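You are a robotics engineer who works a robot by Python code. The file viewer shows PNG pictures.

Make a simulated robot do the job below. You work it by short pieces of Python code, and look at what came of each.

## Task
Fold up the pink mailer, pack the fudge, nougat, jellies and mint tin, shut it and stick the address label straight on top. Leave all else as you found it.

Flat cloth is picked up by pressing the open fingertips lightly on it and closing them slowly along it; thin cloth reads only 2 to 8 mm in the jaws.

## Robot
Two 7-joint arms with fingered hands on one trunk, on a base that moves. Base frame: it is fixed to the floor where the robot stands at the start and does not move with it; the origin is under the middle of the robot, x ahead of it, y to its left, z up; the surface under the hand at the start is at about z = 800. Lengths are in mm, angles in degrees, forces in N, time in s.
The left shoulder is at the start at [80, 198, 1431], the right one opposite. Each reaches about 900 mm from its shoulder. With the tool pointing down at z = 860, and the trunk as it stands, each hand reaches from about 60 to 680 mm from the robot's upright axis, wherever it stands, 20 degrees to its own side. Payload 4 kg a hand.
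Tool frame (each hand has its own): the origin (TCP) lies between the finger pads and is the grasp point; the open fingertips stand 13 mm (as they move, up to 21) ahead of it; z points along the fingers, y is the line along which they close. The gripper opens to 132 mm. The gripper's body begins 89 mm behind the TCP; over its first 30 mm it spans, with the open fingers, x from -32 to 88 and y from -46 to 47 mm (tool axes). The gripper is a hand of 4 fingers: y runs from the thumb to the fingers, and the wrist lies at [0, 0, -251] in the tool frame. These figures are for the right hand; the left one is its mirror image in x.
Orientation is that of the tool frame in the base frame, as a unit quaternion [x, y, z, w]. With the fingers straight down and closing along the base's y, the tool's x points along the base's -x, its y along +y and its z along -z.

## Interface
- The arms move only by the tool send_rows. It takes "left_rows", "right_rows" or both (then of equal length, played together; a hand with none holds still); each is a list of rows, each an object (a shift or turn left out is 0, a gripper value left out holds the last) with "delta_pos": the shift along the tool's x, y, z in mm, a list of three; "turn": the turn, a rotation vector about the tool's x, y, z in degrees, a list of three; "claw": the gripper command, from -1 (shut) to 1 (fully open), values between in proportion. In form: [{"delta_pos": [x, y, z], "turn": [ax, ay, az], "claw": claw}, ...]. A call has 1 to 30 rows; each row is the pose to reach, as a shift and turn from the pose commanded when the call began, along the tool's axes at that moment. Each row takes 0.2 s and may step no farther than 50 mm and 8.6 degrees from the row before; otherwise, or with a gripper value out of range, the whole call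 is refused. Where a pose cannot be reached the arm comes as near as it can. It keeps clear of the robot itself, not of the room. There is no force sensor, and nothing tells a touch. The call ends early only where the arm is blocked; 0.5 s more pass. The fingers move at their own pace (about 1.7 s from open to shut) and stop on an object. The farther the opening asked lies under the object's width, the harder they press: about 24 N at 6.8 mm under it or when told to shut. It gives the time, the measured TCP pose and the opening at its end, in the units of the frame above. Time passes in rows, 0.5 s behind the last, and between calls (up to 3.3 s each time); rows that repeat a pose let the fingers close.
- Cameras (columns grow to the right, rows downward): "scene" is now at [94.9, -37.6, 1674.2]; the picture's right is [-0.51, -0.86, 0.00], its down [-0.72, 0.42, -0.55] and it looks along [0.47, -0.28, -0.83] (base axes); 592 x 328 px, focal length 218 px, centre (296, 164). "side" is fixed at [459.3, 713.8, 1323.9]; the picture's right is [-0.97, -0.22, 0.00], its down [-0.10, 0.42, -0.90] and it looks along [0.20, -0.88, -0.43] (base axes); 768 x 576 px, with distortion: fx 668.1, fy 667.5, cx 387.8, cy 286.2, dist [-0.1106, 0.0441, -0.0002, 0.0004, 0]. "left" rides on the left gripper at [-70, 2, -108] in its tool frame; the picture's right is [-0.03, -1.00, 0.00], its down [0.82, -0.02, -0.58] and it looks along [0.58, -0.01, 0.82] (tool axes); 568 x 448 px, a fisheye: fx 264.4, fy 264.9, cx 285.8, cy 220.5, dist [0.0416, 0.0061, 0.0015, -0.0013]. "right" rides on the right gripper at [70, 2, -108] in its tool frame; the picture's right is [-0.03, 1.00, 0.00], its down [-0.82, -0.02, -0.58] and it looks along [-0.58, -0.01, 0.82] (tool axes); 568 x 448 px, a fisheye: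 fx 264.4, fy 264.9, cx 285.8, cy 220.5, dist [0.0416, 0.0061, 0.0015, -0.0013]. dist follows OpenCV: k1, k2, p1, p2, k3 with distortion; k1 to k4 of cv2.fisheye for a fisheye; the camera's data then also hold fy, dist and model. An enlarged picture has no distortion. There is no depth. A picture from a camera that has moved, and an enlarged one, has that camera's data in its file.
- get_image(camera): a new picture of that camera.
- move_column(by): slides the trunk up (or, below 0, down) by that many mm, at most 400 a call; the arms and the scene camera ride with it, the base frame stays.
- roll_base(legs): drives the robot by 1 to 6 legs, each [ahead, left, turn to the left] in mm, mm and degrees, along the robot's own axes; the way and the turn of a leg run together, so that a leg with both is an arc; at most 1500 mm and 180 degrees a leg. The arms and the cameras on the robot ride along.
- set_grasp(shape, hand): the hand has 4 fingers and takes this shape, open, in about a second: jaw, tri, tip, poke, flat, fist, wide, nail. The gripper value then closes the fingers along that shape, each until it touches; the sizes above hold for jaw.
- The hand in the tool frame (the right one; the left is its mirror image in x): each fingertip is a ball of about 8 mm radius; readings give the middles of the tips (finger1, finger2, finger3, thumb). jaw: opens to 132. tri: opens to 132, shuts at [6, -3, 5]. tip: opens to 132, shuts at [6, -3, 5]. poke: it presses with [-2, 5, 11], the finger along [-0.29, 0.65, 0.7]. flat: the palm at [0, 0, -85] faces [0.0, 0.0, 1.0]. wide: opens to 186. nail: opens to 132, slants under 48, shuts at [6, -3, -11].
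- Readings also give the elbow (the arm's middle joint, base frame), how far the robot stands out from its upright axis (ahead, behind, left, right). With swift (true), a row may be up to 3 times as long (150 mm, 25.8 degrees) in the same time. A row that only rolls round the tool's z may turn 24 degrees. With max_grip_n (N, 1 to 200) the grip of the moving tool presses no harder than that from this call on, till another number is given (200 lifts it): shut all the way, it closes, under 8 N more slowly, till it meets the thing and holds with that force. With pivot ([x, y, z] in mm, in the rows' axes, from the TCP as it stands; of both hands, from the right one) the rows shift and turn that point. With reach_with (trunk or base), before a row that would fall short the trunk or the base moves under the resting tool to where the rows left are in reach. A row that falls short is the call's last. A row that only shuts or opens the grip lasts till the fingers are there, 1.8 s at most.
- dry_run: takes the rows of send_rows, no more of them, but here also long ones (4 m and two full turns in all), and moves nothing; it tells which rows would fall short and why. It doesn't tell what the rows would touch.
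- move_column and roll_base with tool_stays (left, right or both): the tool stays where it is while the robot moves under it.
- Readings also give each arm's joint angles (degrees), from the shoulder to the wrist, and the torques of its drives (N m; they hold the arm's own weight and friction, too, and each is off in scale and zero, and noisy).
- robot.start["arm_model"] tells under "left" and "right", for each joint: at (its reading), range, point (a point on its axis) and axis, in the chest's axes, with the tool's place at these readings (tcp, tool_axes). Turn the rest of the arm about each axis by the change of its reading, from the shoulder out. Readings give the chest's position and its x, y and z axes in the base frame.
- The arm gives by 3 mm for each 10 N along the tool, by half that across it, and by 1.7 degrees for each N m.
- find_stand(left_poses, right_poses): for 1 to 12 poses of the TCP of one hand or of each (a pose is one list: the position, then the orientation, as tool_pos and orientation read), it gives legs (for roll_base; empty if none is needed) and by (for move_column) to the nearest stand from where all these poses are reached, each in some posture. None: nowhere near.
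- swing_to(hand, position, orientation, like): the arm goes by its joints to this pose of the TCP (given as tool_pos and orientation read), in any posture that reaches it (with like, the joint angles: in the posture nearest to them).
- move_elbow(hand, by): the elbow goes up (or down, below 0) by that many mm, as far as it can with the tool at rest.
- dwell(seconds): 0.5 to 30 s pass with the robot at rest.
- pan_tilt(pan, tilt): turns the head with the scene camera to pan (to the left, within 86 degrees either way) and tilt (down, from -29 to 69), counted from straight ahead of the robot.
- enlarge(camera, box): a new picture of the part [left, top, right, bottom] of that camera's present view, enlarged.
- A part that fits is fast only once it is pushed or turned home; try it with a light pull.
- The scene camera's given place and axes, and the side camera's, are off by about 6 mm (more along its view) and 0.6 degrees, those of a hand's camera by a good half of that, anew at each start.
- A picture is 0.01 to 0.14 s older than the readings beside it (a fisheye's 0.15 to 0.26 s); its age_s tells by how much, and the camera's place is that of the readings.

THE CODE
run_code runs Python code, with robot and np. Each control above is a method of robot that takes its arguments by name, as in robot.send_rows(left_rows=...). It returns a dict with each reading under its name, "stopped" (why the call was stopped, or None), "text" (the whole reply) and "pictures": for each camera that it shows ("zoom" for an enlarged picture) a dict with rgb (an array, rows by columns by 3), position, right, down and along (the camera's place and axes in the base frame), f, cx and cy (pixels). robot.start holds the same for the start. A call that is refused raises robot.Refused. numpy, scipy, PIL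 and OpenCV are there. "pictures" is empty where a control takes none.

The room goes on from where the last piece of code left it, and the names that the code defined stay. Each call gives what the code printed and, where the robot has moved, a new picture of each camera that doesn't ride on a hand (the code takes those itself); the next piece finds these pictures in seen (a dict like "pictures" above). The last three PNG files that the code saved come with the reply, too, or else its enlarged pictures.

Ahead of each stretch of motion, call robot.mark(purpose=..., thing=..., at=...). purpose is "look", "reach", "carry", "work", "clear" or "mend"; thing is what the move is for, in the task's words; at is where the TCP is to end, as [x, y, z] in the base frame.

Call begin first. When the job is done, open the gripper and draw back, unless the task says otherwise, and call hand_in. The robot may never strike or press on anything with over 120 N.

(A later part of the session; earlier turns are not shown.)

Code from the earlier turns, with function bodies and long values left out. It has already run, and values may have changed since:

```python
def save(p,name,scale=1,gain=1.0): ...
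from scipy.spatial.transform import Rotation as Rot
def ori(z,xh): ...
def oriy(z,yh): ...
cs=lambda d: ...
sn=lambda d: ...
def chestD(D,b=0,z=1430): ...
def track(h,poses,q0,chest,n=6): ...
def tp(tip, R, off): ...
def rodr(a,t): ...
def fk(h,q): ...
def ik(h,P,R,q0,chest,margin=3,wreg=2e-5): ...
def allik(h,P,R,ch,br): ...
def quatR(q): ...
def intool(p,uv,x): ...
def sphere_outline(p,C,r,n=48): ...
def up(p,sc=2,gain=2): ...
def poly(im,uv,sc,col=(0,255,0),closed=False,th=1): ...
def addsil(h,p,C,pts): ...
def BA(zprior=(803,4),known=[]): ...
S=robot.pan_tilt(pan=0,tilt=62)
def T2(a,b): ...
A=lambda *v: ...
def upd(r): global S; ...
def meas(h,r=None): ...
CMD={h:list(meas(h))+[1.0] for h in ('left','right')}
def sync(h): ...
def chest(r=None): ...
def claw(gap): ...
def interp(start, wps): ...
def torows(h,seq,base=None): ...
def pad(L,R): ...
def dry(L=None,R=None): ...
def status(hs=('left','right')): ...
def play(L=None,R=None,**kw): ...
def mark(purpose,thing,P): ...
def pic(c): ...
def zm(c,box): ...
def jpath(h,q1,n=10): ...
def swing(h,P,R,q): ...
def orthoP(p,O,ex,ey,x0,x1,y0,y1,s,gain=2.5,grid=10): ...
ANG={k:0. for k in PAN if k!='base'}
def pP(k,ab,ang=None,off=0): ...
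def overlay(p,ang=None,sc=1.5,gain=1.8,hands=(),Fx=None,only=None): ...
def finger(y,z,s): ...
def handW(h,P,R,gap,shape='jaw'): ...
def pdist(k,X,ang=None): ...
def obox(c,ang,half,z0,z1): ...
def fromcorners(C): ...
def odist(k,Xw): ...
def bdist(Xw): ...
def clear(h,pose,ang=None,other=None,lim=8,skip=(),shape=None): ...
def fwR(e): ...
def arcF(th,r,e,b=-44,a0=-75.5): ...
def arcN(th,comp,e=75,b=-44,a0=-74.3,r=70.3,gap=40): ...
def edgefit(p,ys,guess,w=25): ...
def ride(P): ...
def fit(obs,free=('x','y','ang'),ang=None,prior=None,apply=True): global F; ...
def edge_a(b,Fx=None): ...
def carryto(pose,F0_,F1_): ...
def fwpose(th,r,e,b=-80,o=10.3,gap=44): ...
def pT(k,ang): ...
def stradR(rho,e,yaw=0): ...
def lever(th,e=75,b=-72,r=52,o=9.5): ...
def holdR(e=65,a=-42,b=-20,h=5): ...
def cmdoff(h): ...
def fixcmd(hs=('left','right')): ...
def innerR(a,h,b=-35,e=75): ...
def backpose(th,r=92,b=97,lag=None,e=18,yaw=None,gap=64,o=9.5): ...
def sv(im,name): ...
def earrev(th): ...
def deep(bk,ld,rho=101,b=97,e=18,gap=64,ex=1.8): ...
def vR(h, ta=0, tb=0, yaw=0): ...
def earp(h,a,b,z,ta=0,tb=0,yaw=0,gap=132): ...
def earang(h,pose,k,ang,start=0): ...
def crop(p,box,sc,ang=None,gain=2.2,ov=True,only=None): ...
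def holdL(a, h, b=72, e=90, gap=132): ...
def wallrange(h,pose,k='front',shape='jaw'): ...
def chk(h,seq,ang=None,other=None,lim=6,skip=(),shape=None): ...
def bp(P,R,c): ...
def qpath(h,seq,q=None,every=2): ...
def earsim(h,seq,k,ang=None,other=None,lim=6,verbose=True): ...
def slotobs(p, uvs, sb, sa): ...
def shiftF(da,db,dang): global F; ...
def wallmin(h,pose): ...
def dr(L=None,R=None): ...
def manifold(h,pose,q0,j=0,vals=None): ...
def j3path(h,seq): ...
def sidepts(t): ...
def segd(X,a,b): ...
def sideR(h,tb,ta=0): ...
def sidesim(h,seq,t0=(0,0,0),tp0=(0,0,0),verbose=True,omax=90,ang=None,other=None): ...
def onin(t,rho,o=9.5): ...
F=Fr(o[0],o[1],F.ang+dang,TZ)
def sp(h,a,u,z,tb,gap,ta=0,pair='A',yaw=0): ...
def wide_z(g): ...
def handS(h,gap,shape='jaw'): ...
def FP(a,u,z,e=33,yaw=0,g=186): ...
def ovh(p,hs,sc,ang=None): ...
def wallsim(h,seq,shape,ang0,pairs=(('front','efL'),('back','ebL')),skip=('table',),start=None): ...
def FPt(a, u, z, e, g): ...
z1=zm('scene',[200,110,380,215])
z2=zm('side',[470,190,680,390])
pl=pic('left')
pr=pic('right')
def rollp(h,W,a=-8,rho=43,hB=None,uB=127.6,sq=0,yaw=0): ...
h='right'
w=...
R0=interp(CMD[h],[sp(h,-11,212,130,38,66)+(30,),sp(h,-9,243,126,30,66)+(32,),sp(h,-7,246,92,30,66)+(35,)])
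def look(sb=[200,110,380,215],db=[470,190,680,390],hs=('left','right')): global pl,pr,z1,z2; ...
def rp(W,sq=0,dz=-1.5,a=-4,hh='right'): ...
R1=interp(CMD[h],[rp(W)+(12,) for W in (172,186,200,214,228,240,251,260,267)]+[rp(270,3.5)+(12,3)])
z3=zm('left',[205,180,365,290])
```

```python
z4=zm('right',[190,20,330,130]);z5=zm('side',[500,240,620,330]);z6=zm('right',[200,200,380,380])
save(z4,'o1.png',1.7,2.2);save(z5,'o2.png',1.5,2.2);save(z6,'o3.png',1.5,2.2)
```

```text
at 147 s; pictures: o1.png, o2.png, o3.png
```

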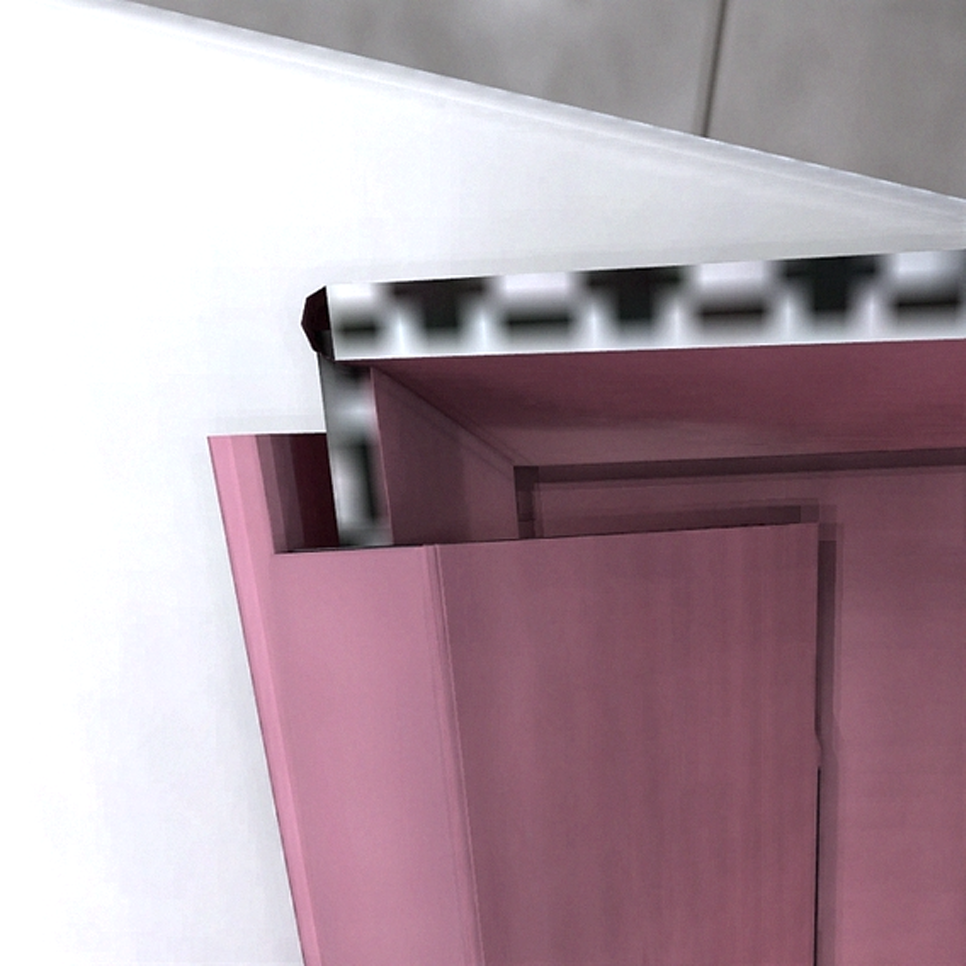

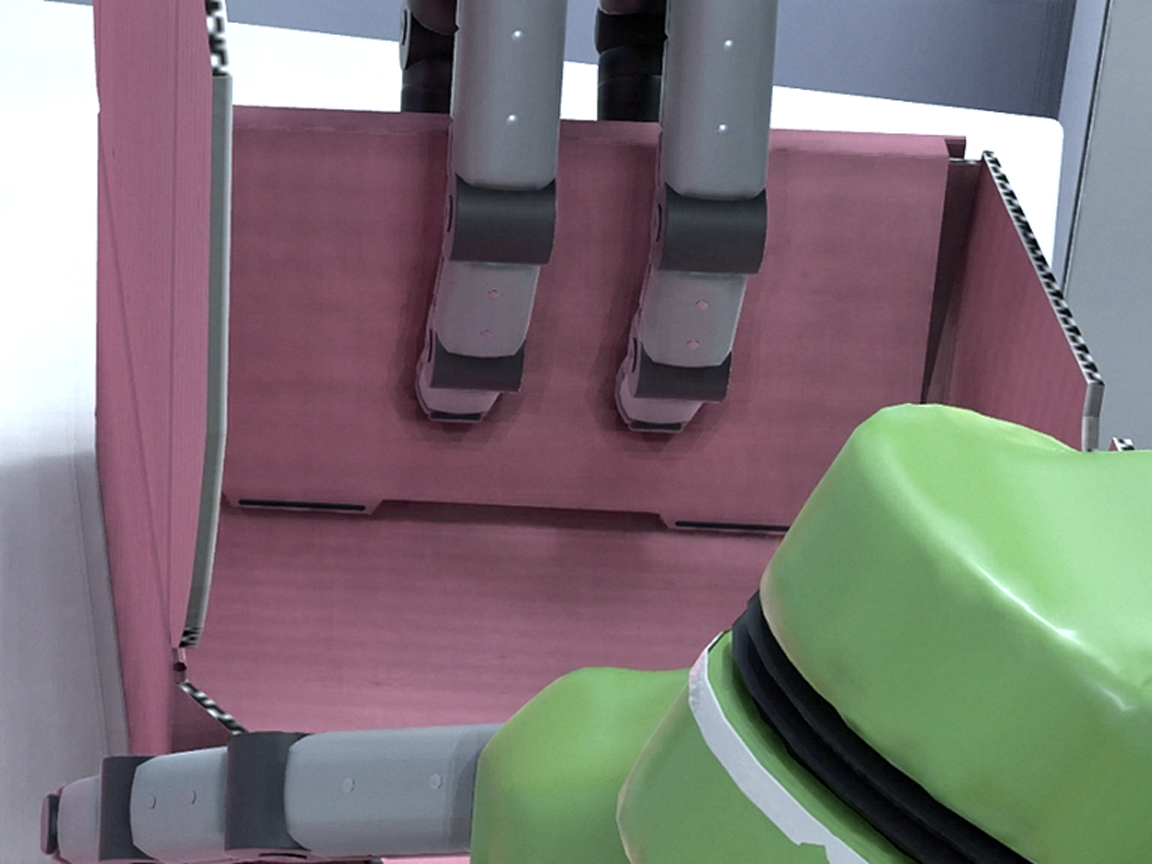

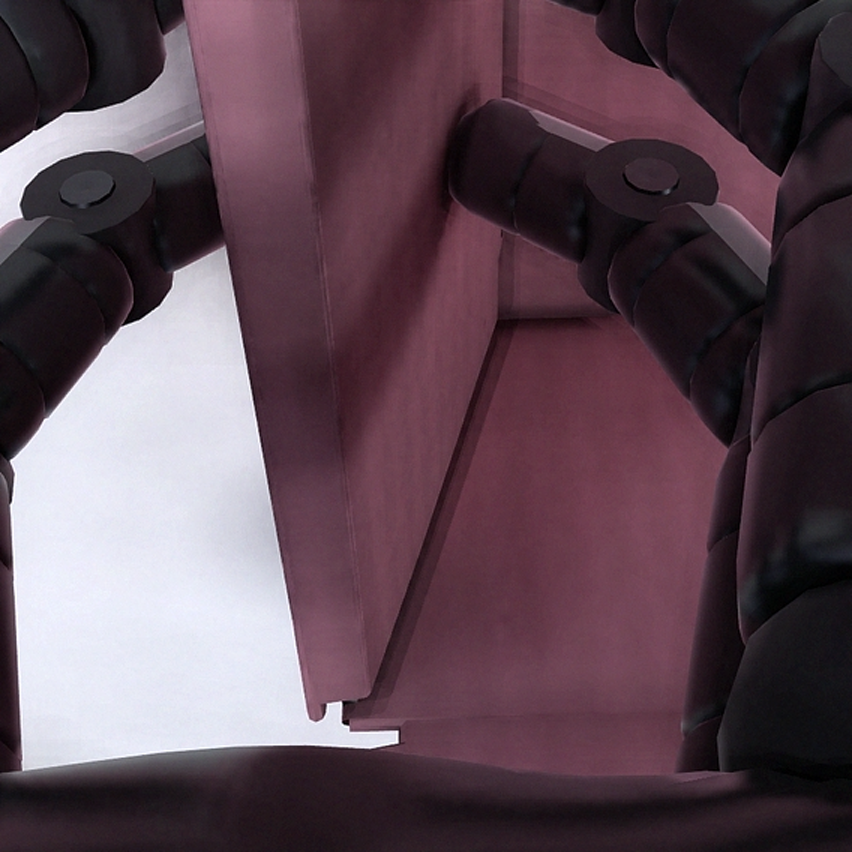

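```python
def pinp(h,tb,a=-4,uB=128,hB=30,half=14,gapcmd=0):
    s=1 if h=='left' else -1
    return tp([a,s*uB,hB],vR(h,0,tb,0),[0,-half,5])+(claw(gapcmd),)
R1=interp(CMD[h],[pinp(h,10,hB=28.5,half=13.5)+(10,3),pinp(h,10,hB=28.5,half=13.5)+(10,2)])
mark('work','right inner wall of the pink mailer',R1[-1][0])
play(None,R1,max_grip_n=24);status(('right',))
z3=zm('left',[205,180,365,290]);z4=zm('right',[190,20,330,130]);z5=zm('side',[500,240,620,330])
save(z4,'o1.png',1.3,2.2);save(z5,'o2.png',1.3,2.2);save(z3,'o3.png',1.3,2.5)
```

```text
NOTE ["right joints allow a turn about the tool's z of: [240.0, -120.0]"]
right tcp [  -3.9 -116.5   35.3] err [ 0.1 -0.9 -0.5] rot err [-0.1  0.3  0.2] gap 21.0 q [-3.6, -5.9, 54.1, 46.5, 50.0, -118.9, -59.0]
    tips [[-21.9, -107.1, 36.6], [13.6, -106.4, 35.3], [14.1, -124.7, 33.1], [-22.7, -126.4, 32.5]] 
    tool [[18.0, 9.5, 0.4], [-17.6, 9.9, 1.6], [-18.0, -8.5, 0.7], [18.8, -10.2, 1.1]] tq [-0.18, 14.48, 9.61, 4.48, 0.81, 0.15, -0.04]
clock 148.2 chest [-76.0, -214.5, 1346.6]
at 148 s; pictures: scene, side, o1.png, o2.png, o3.png
```

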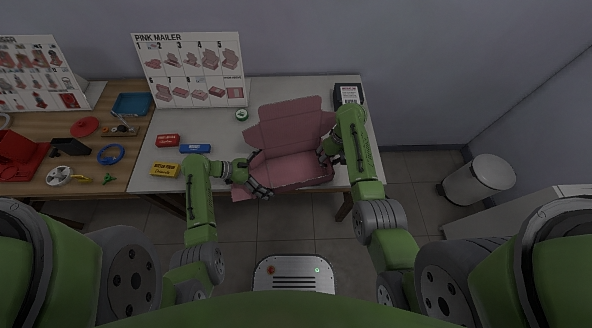

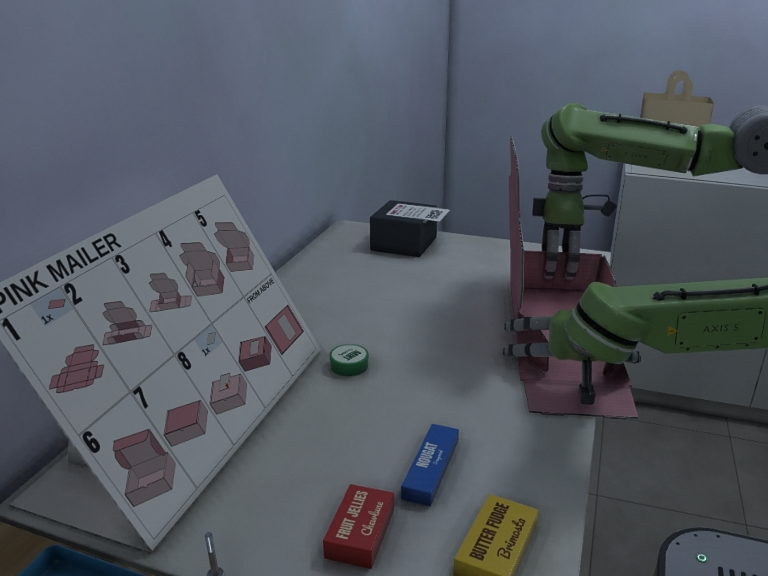

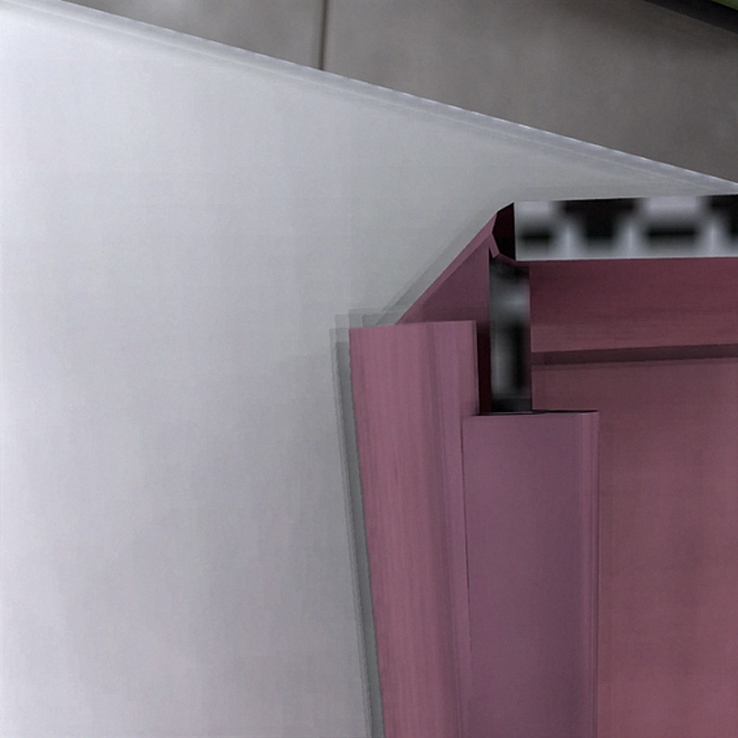

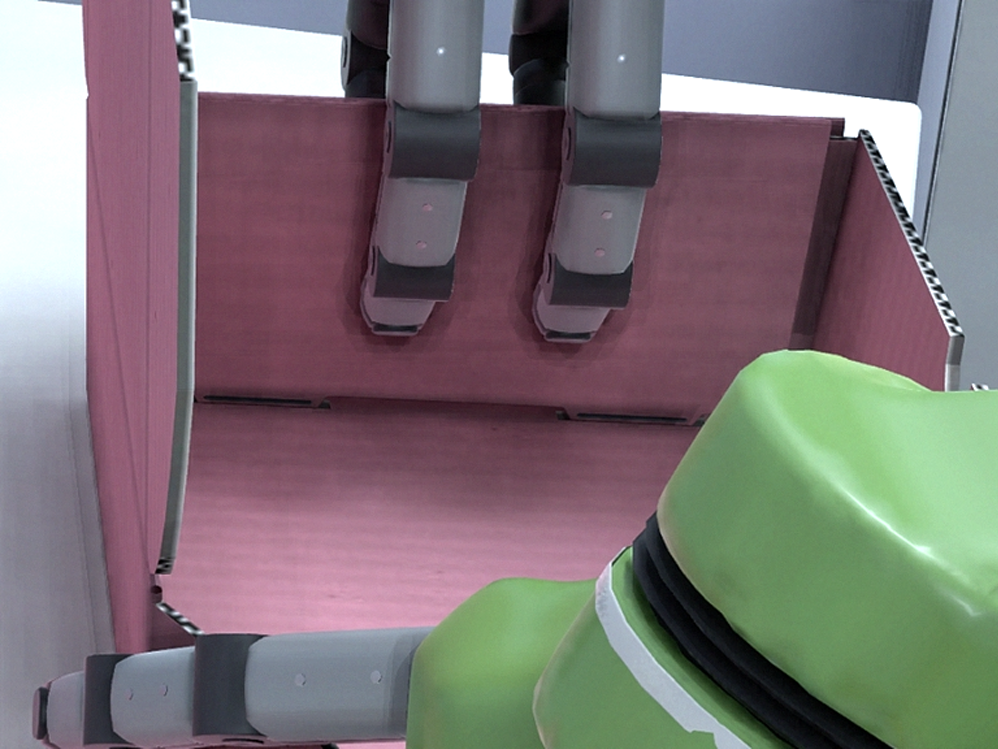

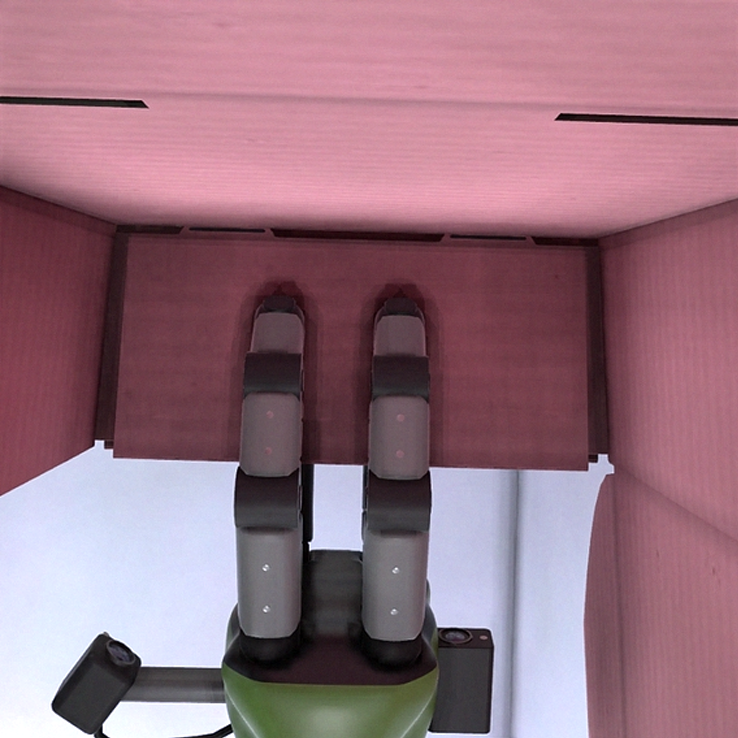

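```python
def pinc(h,tb,hh,u=115.5,a=-4,gapcmd=0):
    s=1 if h=='left' else -1
    return tp([a,s*u,hh],vR(h,0,tb,0),[0,0,1])+(claw(gapcmd),)
R1=interp(CMD[h],[pinc(h,-3,28)+(10,3)])
mark('work','right inner wall of the pink mailer',R1[-1][0])
play(None,R1);status(('right',));print([l for l in S['text'].split('\n') if 'click' in l.lower() or 'sound' in l.lower()])
z3=zm('left',[205,180,365,290]);z4=zm('right',[190,20,330,130]);z5=zm('side',[500,240,620,330])
save(z4,'o1.png',1.3,2.2);save(z5,'o2.png',1.3,2.2);save(z3,'o3.png',1.3,2.5)
```

```text
NOTE ["right joints allow a turn about the tool's z of: [230.0, -120.0]"]
right tcp [  -1.9 -113.1   32.5] err [2.1 2.4 3.5] rot err [ 0.2 -0.1  0.1] gap 21.7 q [-10.8, -7.1, 53.5, 49.2, 36.6, -117.0, -53.9]
    tips [[-20.0, -104.2, 32.1], [16.2, -104.3, 32.5], [16.2, -123.4, 31.9], [-20.7, -123.3, 31.9]] 
    tool [[18.0, 8.9, -0.1], [-18.2, 8.7, -0.4], [-18.1, -10.3, 1.1], [18.8, -10.2, 1.1]] tq [-0.03, 12.06, 7.94, 3.53, 0.07, 0.23, 0.02]
clock 149.3 chest [-76.8, -214.3, 1346.7]
[]
at 149 s; pictures: scene, side, o1.png, o2.png, o3.png
```

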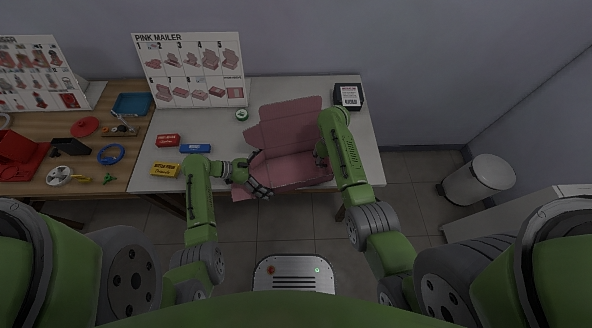

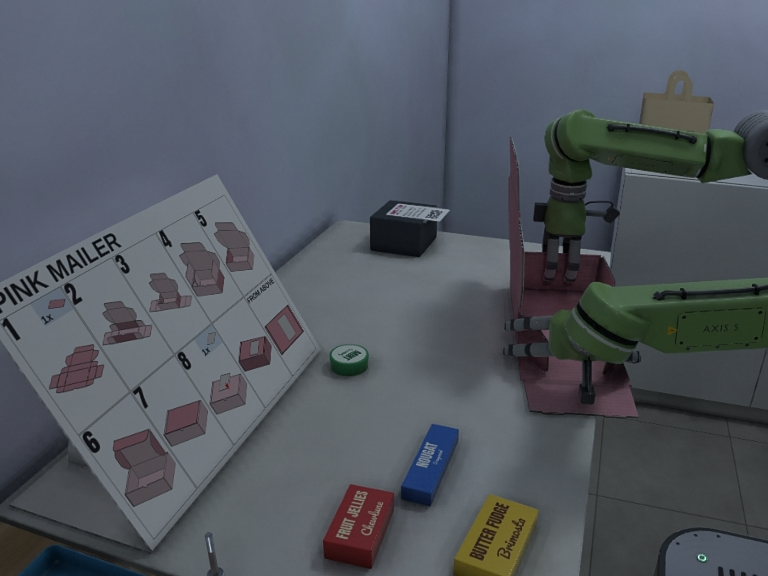

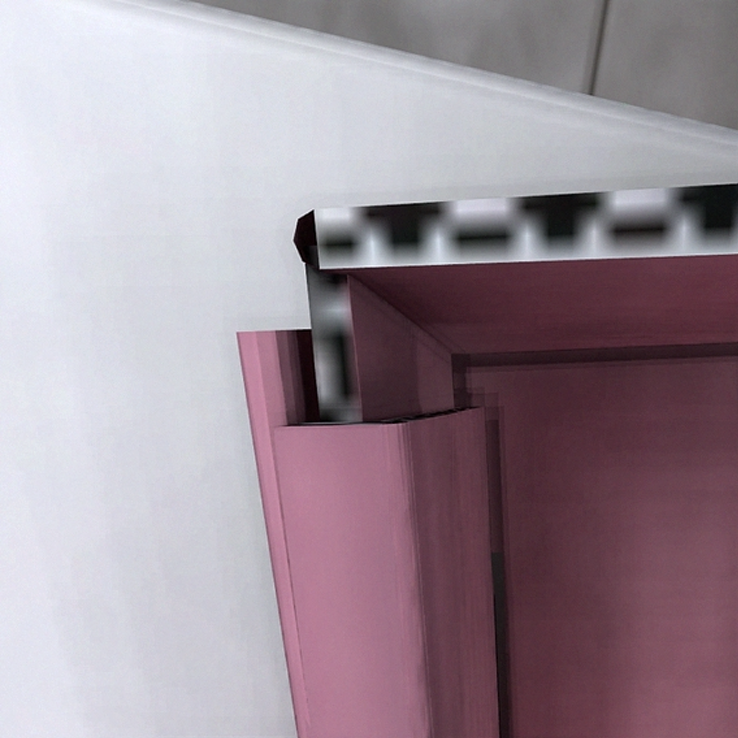

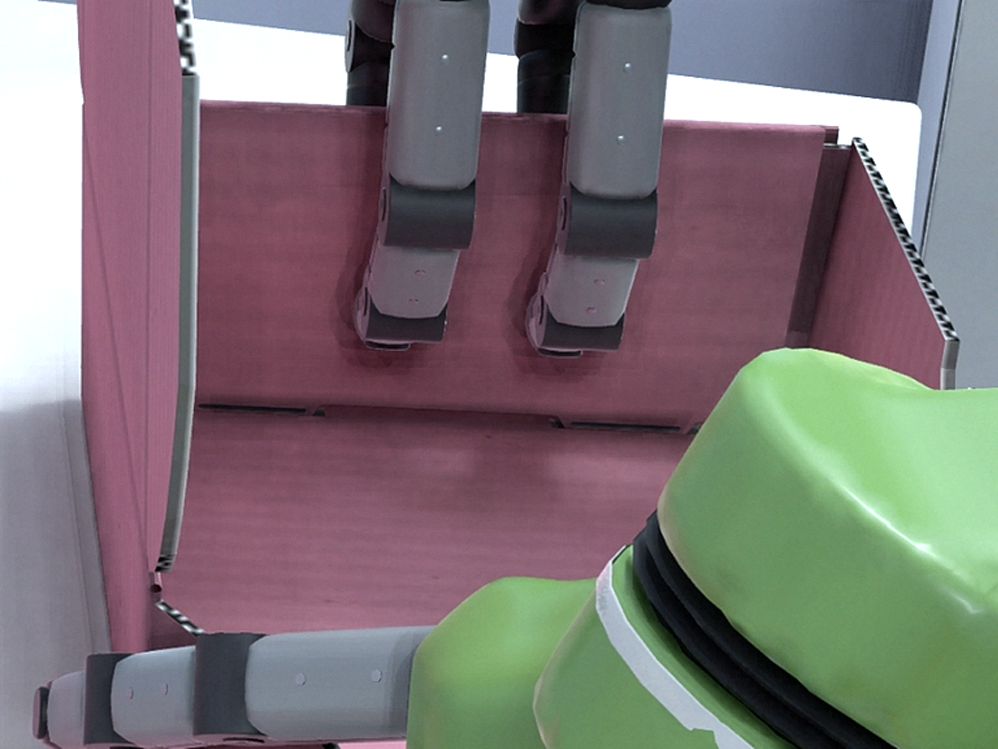

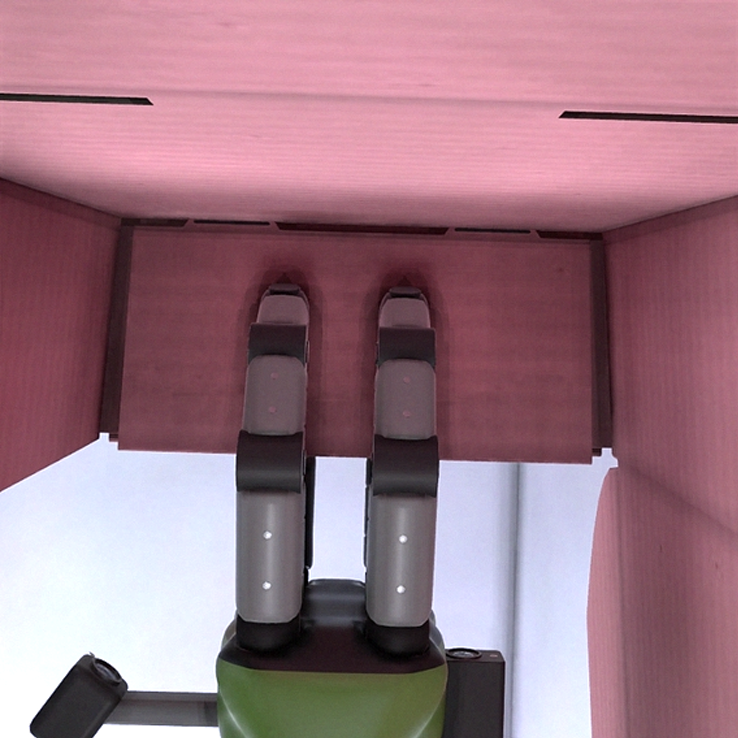

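```python
z4=zm('right',[250,80,330,200]);z5=zm('side',[515,275,600,305]);z3=zm('left',[225,190,345,215])
save(z4,'o1.png',2,3);save(z5,'o2.png',1.8,2.6);save(z3,'o3.png',2.4,3)
print(z4['rgb'].shape,z5['rgb'].shape,z3['rgb'].shape, F.l(z4['position']))
```

```text
(568, 568, 3) (576, 768, 3) (568, 568, 3) [ -76.15821868 -100.45355975  142.65106884]
at 149 s; pictures: o1.png, o2.png, o3.png
```

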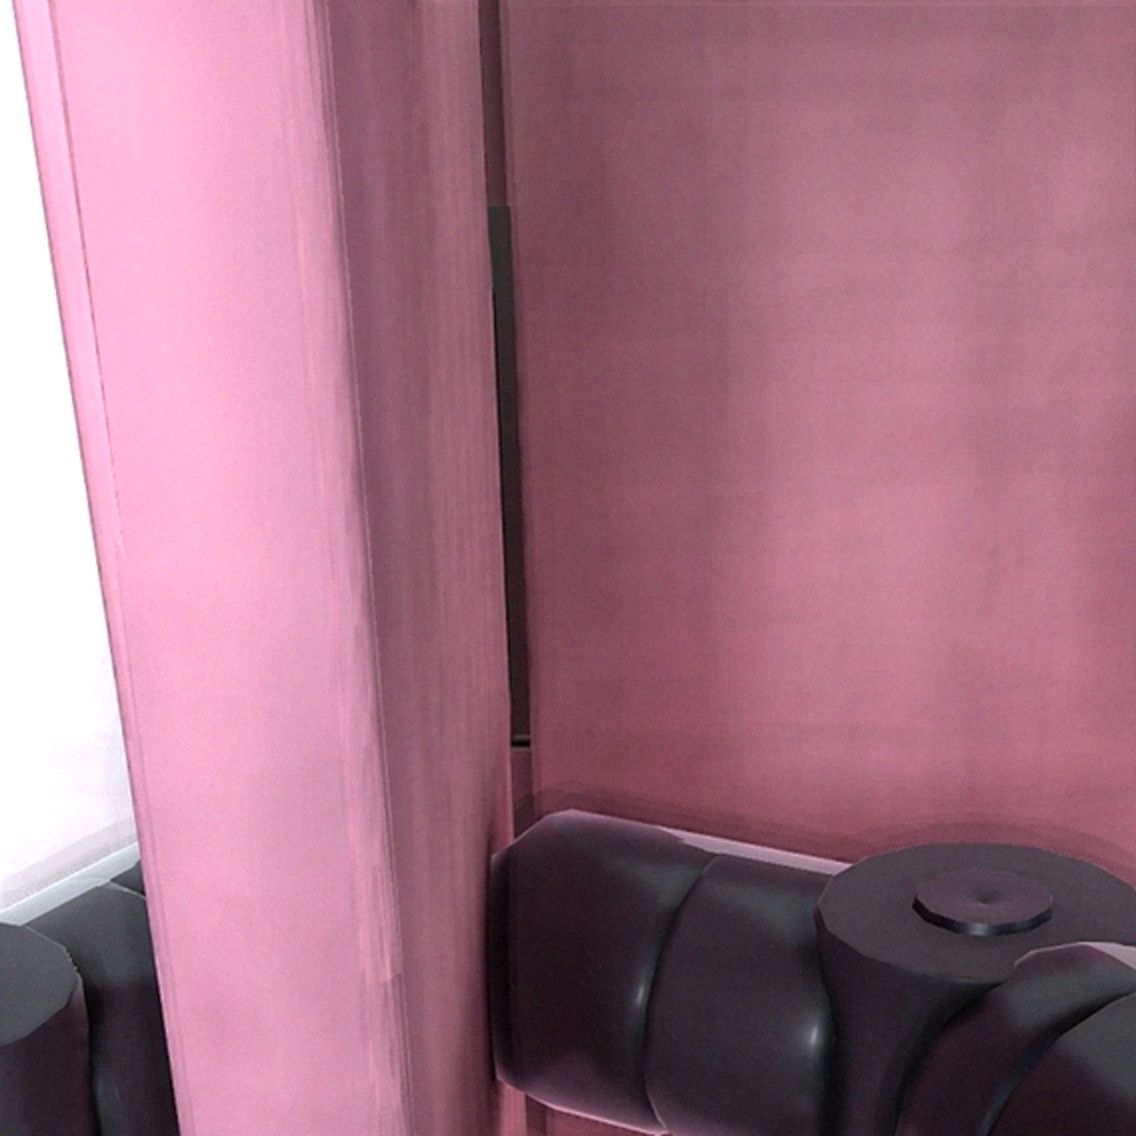

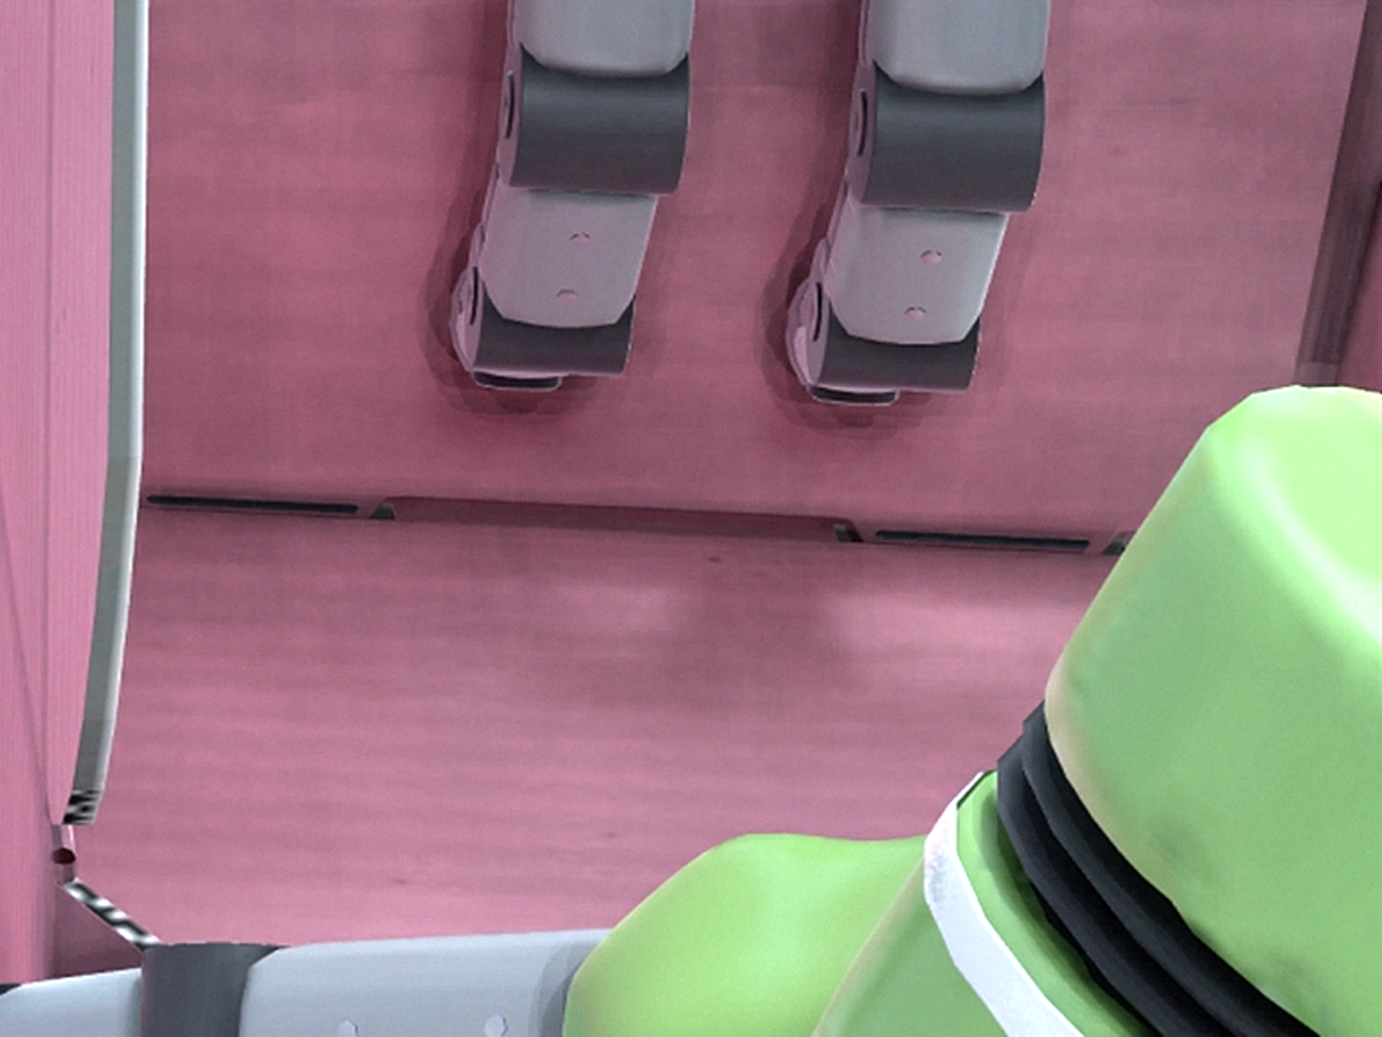

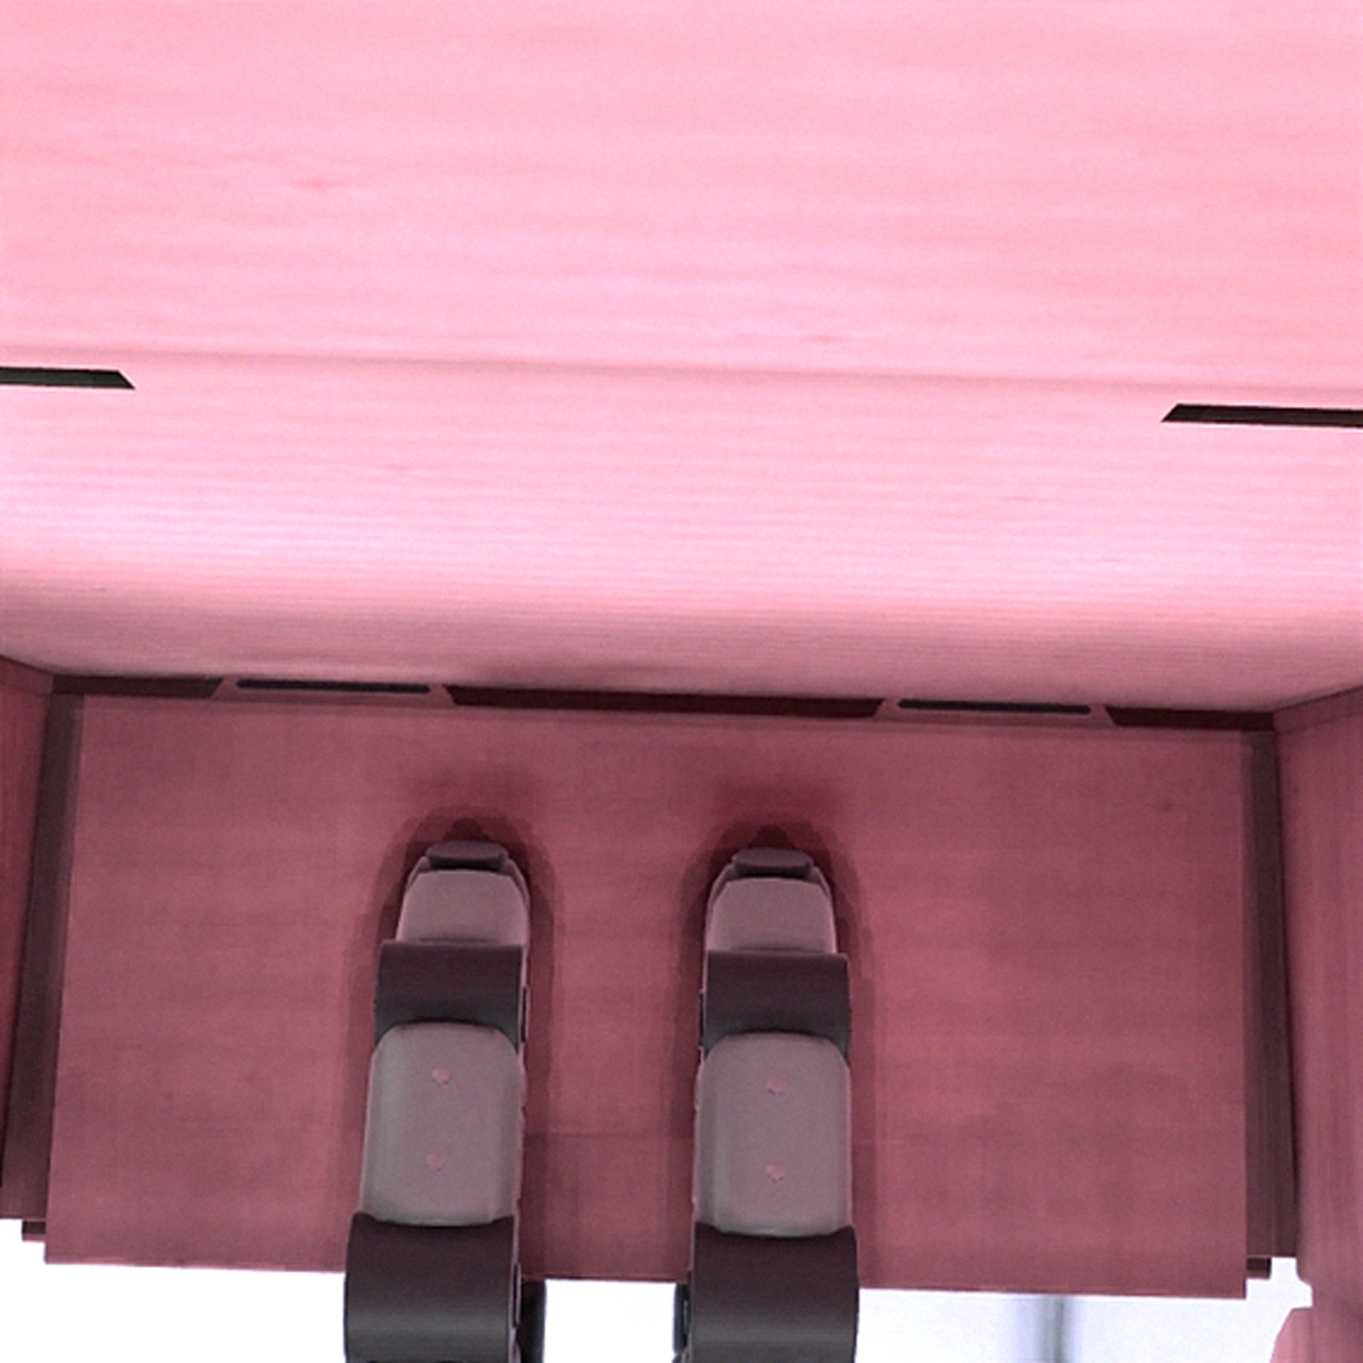

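```python
R1=interp(CMD[h],[pinc(h,-3,27)+(10,2),pinc(h,-3,20)+(3,)])
mark('work','right inner wall of the pink mailer',R1[-1][0])
play(None,R1,max_grip_n=13);status(('right',))
z4=zm('right',[250,80,330,200]);z5=zm('side',[515,275,600,305]);z3=zm('left',[225,190,345,215])
save(z4,'o1.png',1.5,3);save(z5['rgb'][150:420],'o2.png',1.8,2.6);save(z3['rgb'][200:560],'o3.png',2.4,3)
```

```text
NOTE ["right joints allow a turn about the tool's z of: [230.0, -120.0]"]
right tcp [  -3. -115.   30.] err [1.  0.5 9. ] rot err [-0.  -0.4 -0. ] gap 23.0 q [-10.9, -6.8, 52.8, 49.1, 35.7, -116.0, -54.2]
    tips [[-21.7, -105.0, 29.9], [15.1, -105.7, 29.6], [15.1, -125.3, 29.6], [-21.4, -126.6, 29.3]] 
    tool [[18.7, 9.9, -0.6], [-18.1, 9.3, 0.0], [-18.1, -10.3, 1.1], [18.4, -11.6, 1.2]] tq [-0.37, 5.96, 4.13, 1.52, 0.66, 0.71, -0.05]
clock 150.8 chest [-78.4, -213.9, 1347.1]
at 151 s; pictures: scene, side, o1.png, o2.png, o3.png
```

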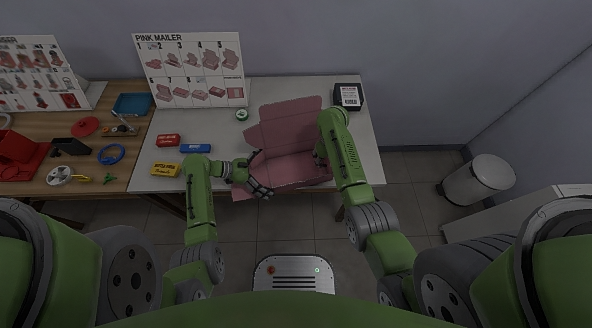

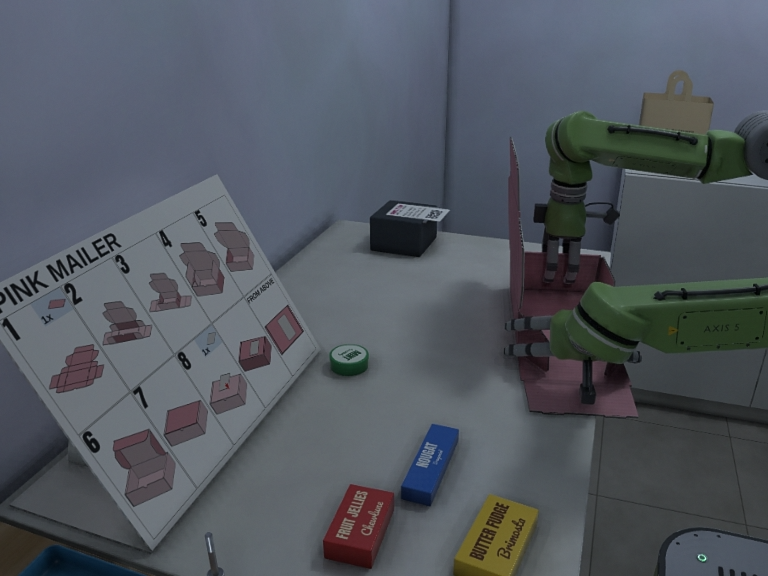

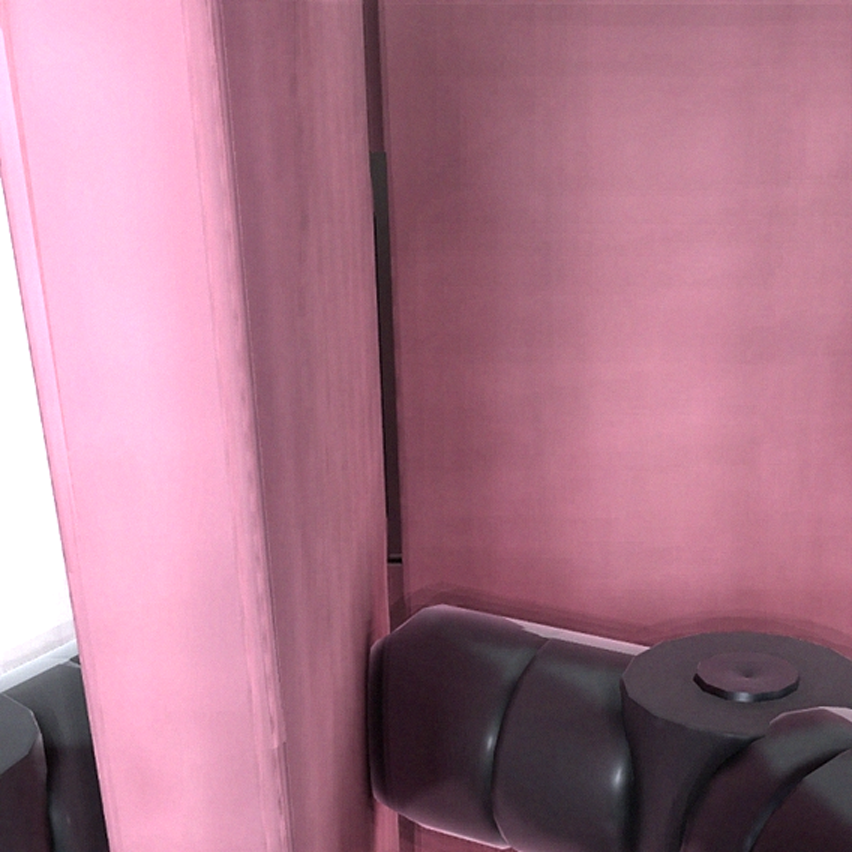

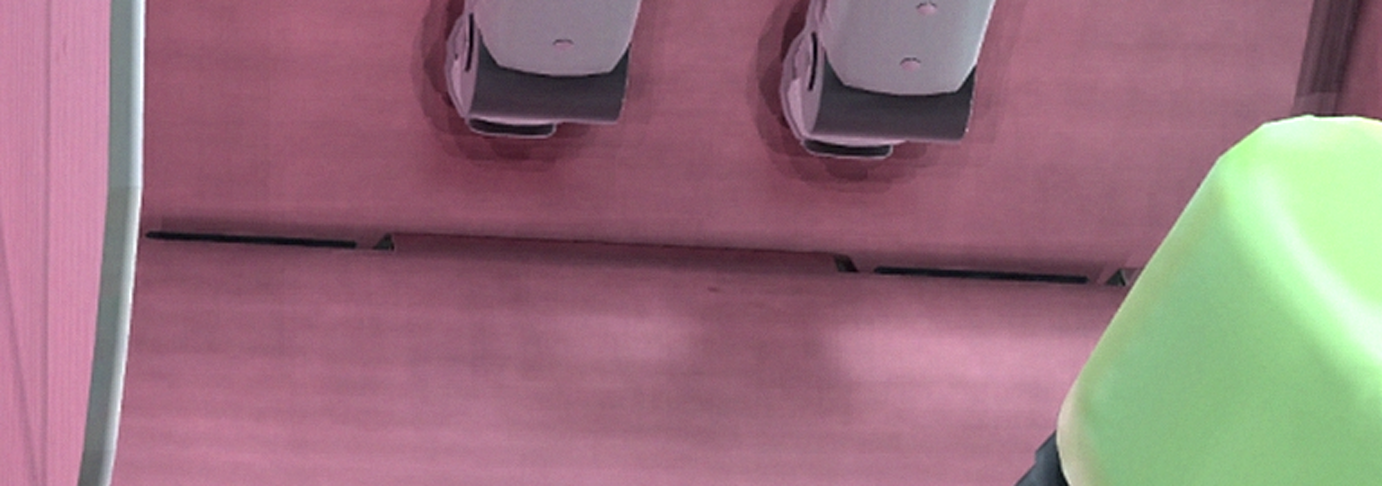

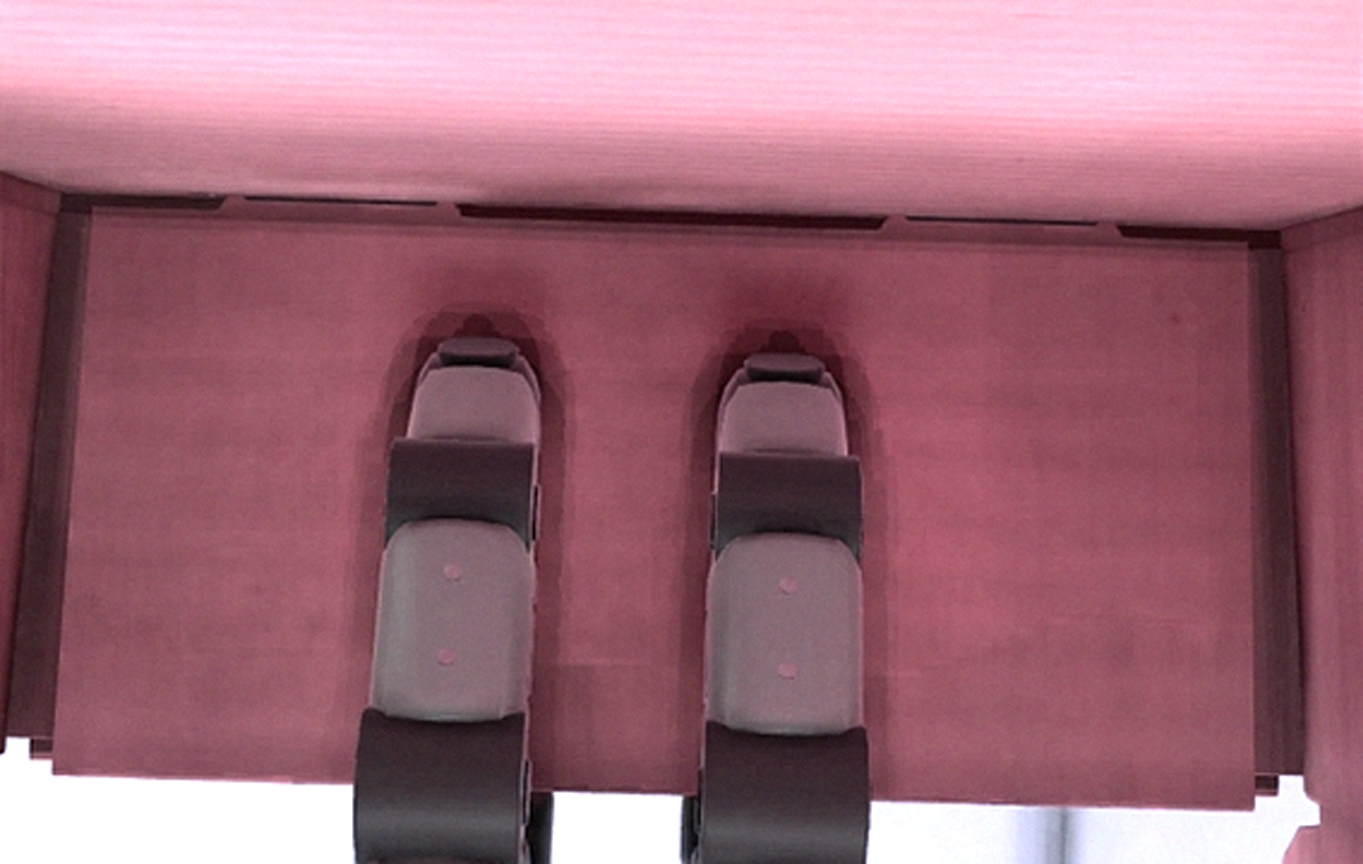

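```python
R1=interp(CMD[h],[pinc(h,-4,14)+(3,)])
mark('work','right inner wall of the pink mailer',R1[-1][0])
play(None,R1,max_grip_n=20);status(('right',))
z4=zm('right',[190,20,330,130]);z5=zm('side',[515,275,600,305]);z3=zm('left',[225,190,345,215])
save(z4,'o1.png',1.3,2.2);save(z5['rgb'][150:420],'o2.png',1.8,2.6);save(z3['rgb'][200:560],'o3.png',2.4,3)
```

```text
NOTE ["right joints allow a turn about the tool's z of: [230.0, -120.0]"]
right tcp [  -1.7 -115.1   29.9] err [ 2.3  0.3 14.9] rot err [-0.  -0.5  0.1] gap 23.6 q [-11.5, -6.3, 52.1, 48.9, 34.4, -115.4, -54.2]
    tips [[-19.4, -105.7, 30.7], [15.6, -107.0, 29.2], [16.5, -124.4, 31.0], [-20.0, -126.8, 29.4]] 
    tool [[17.7, 9.4, -1.6], [-17.3, 8.1, 0.3], [-18.1, -9.4, -0.3], [18.4, -11.6, 1.2]] tq [0.15, 5.13, 2.45, 0.08, 0.69, 1.23, -0.02]
clock 151.8 chest [-80.3, -211.7, 1348.1]
at 152 s; pictures: scene, side, o1.png, o2.png, o3.png
```

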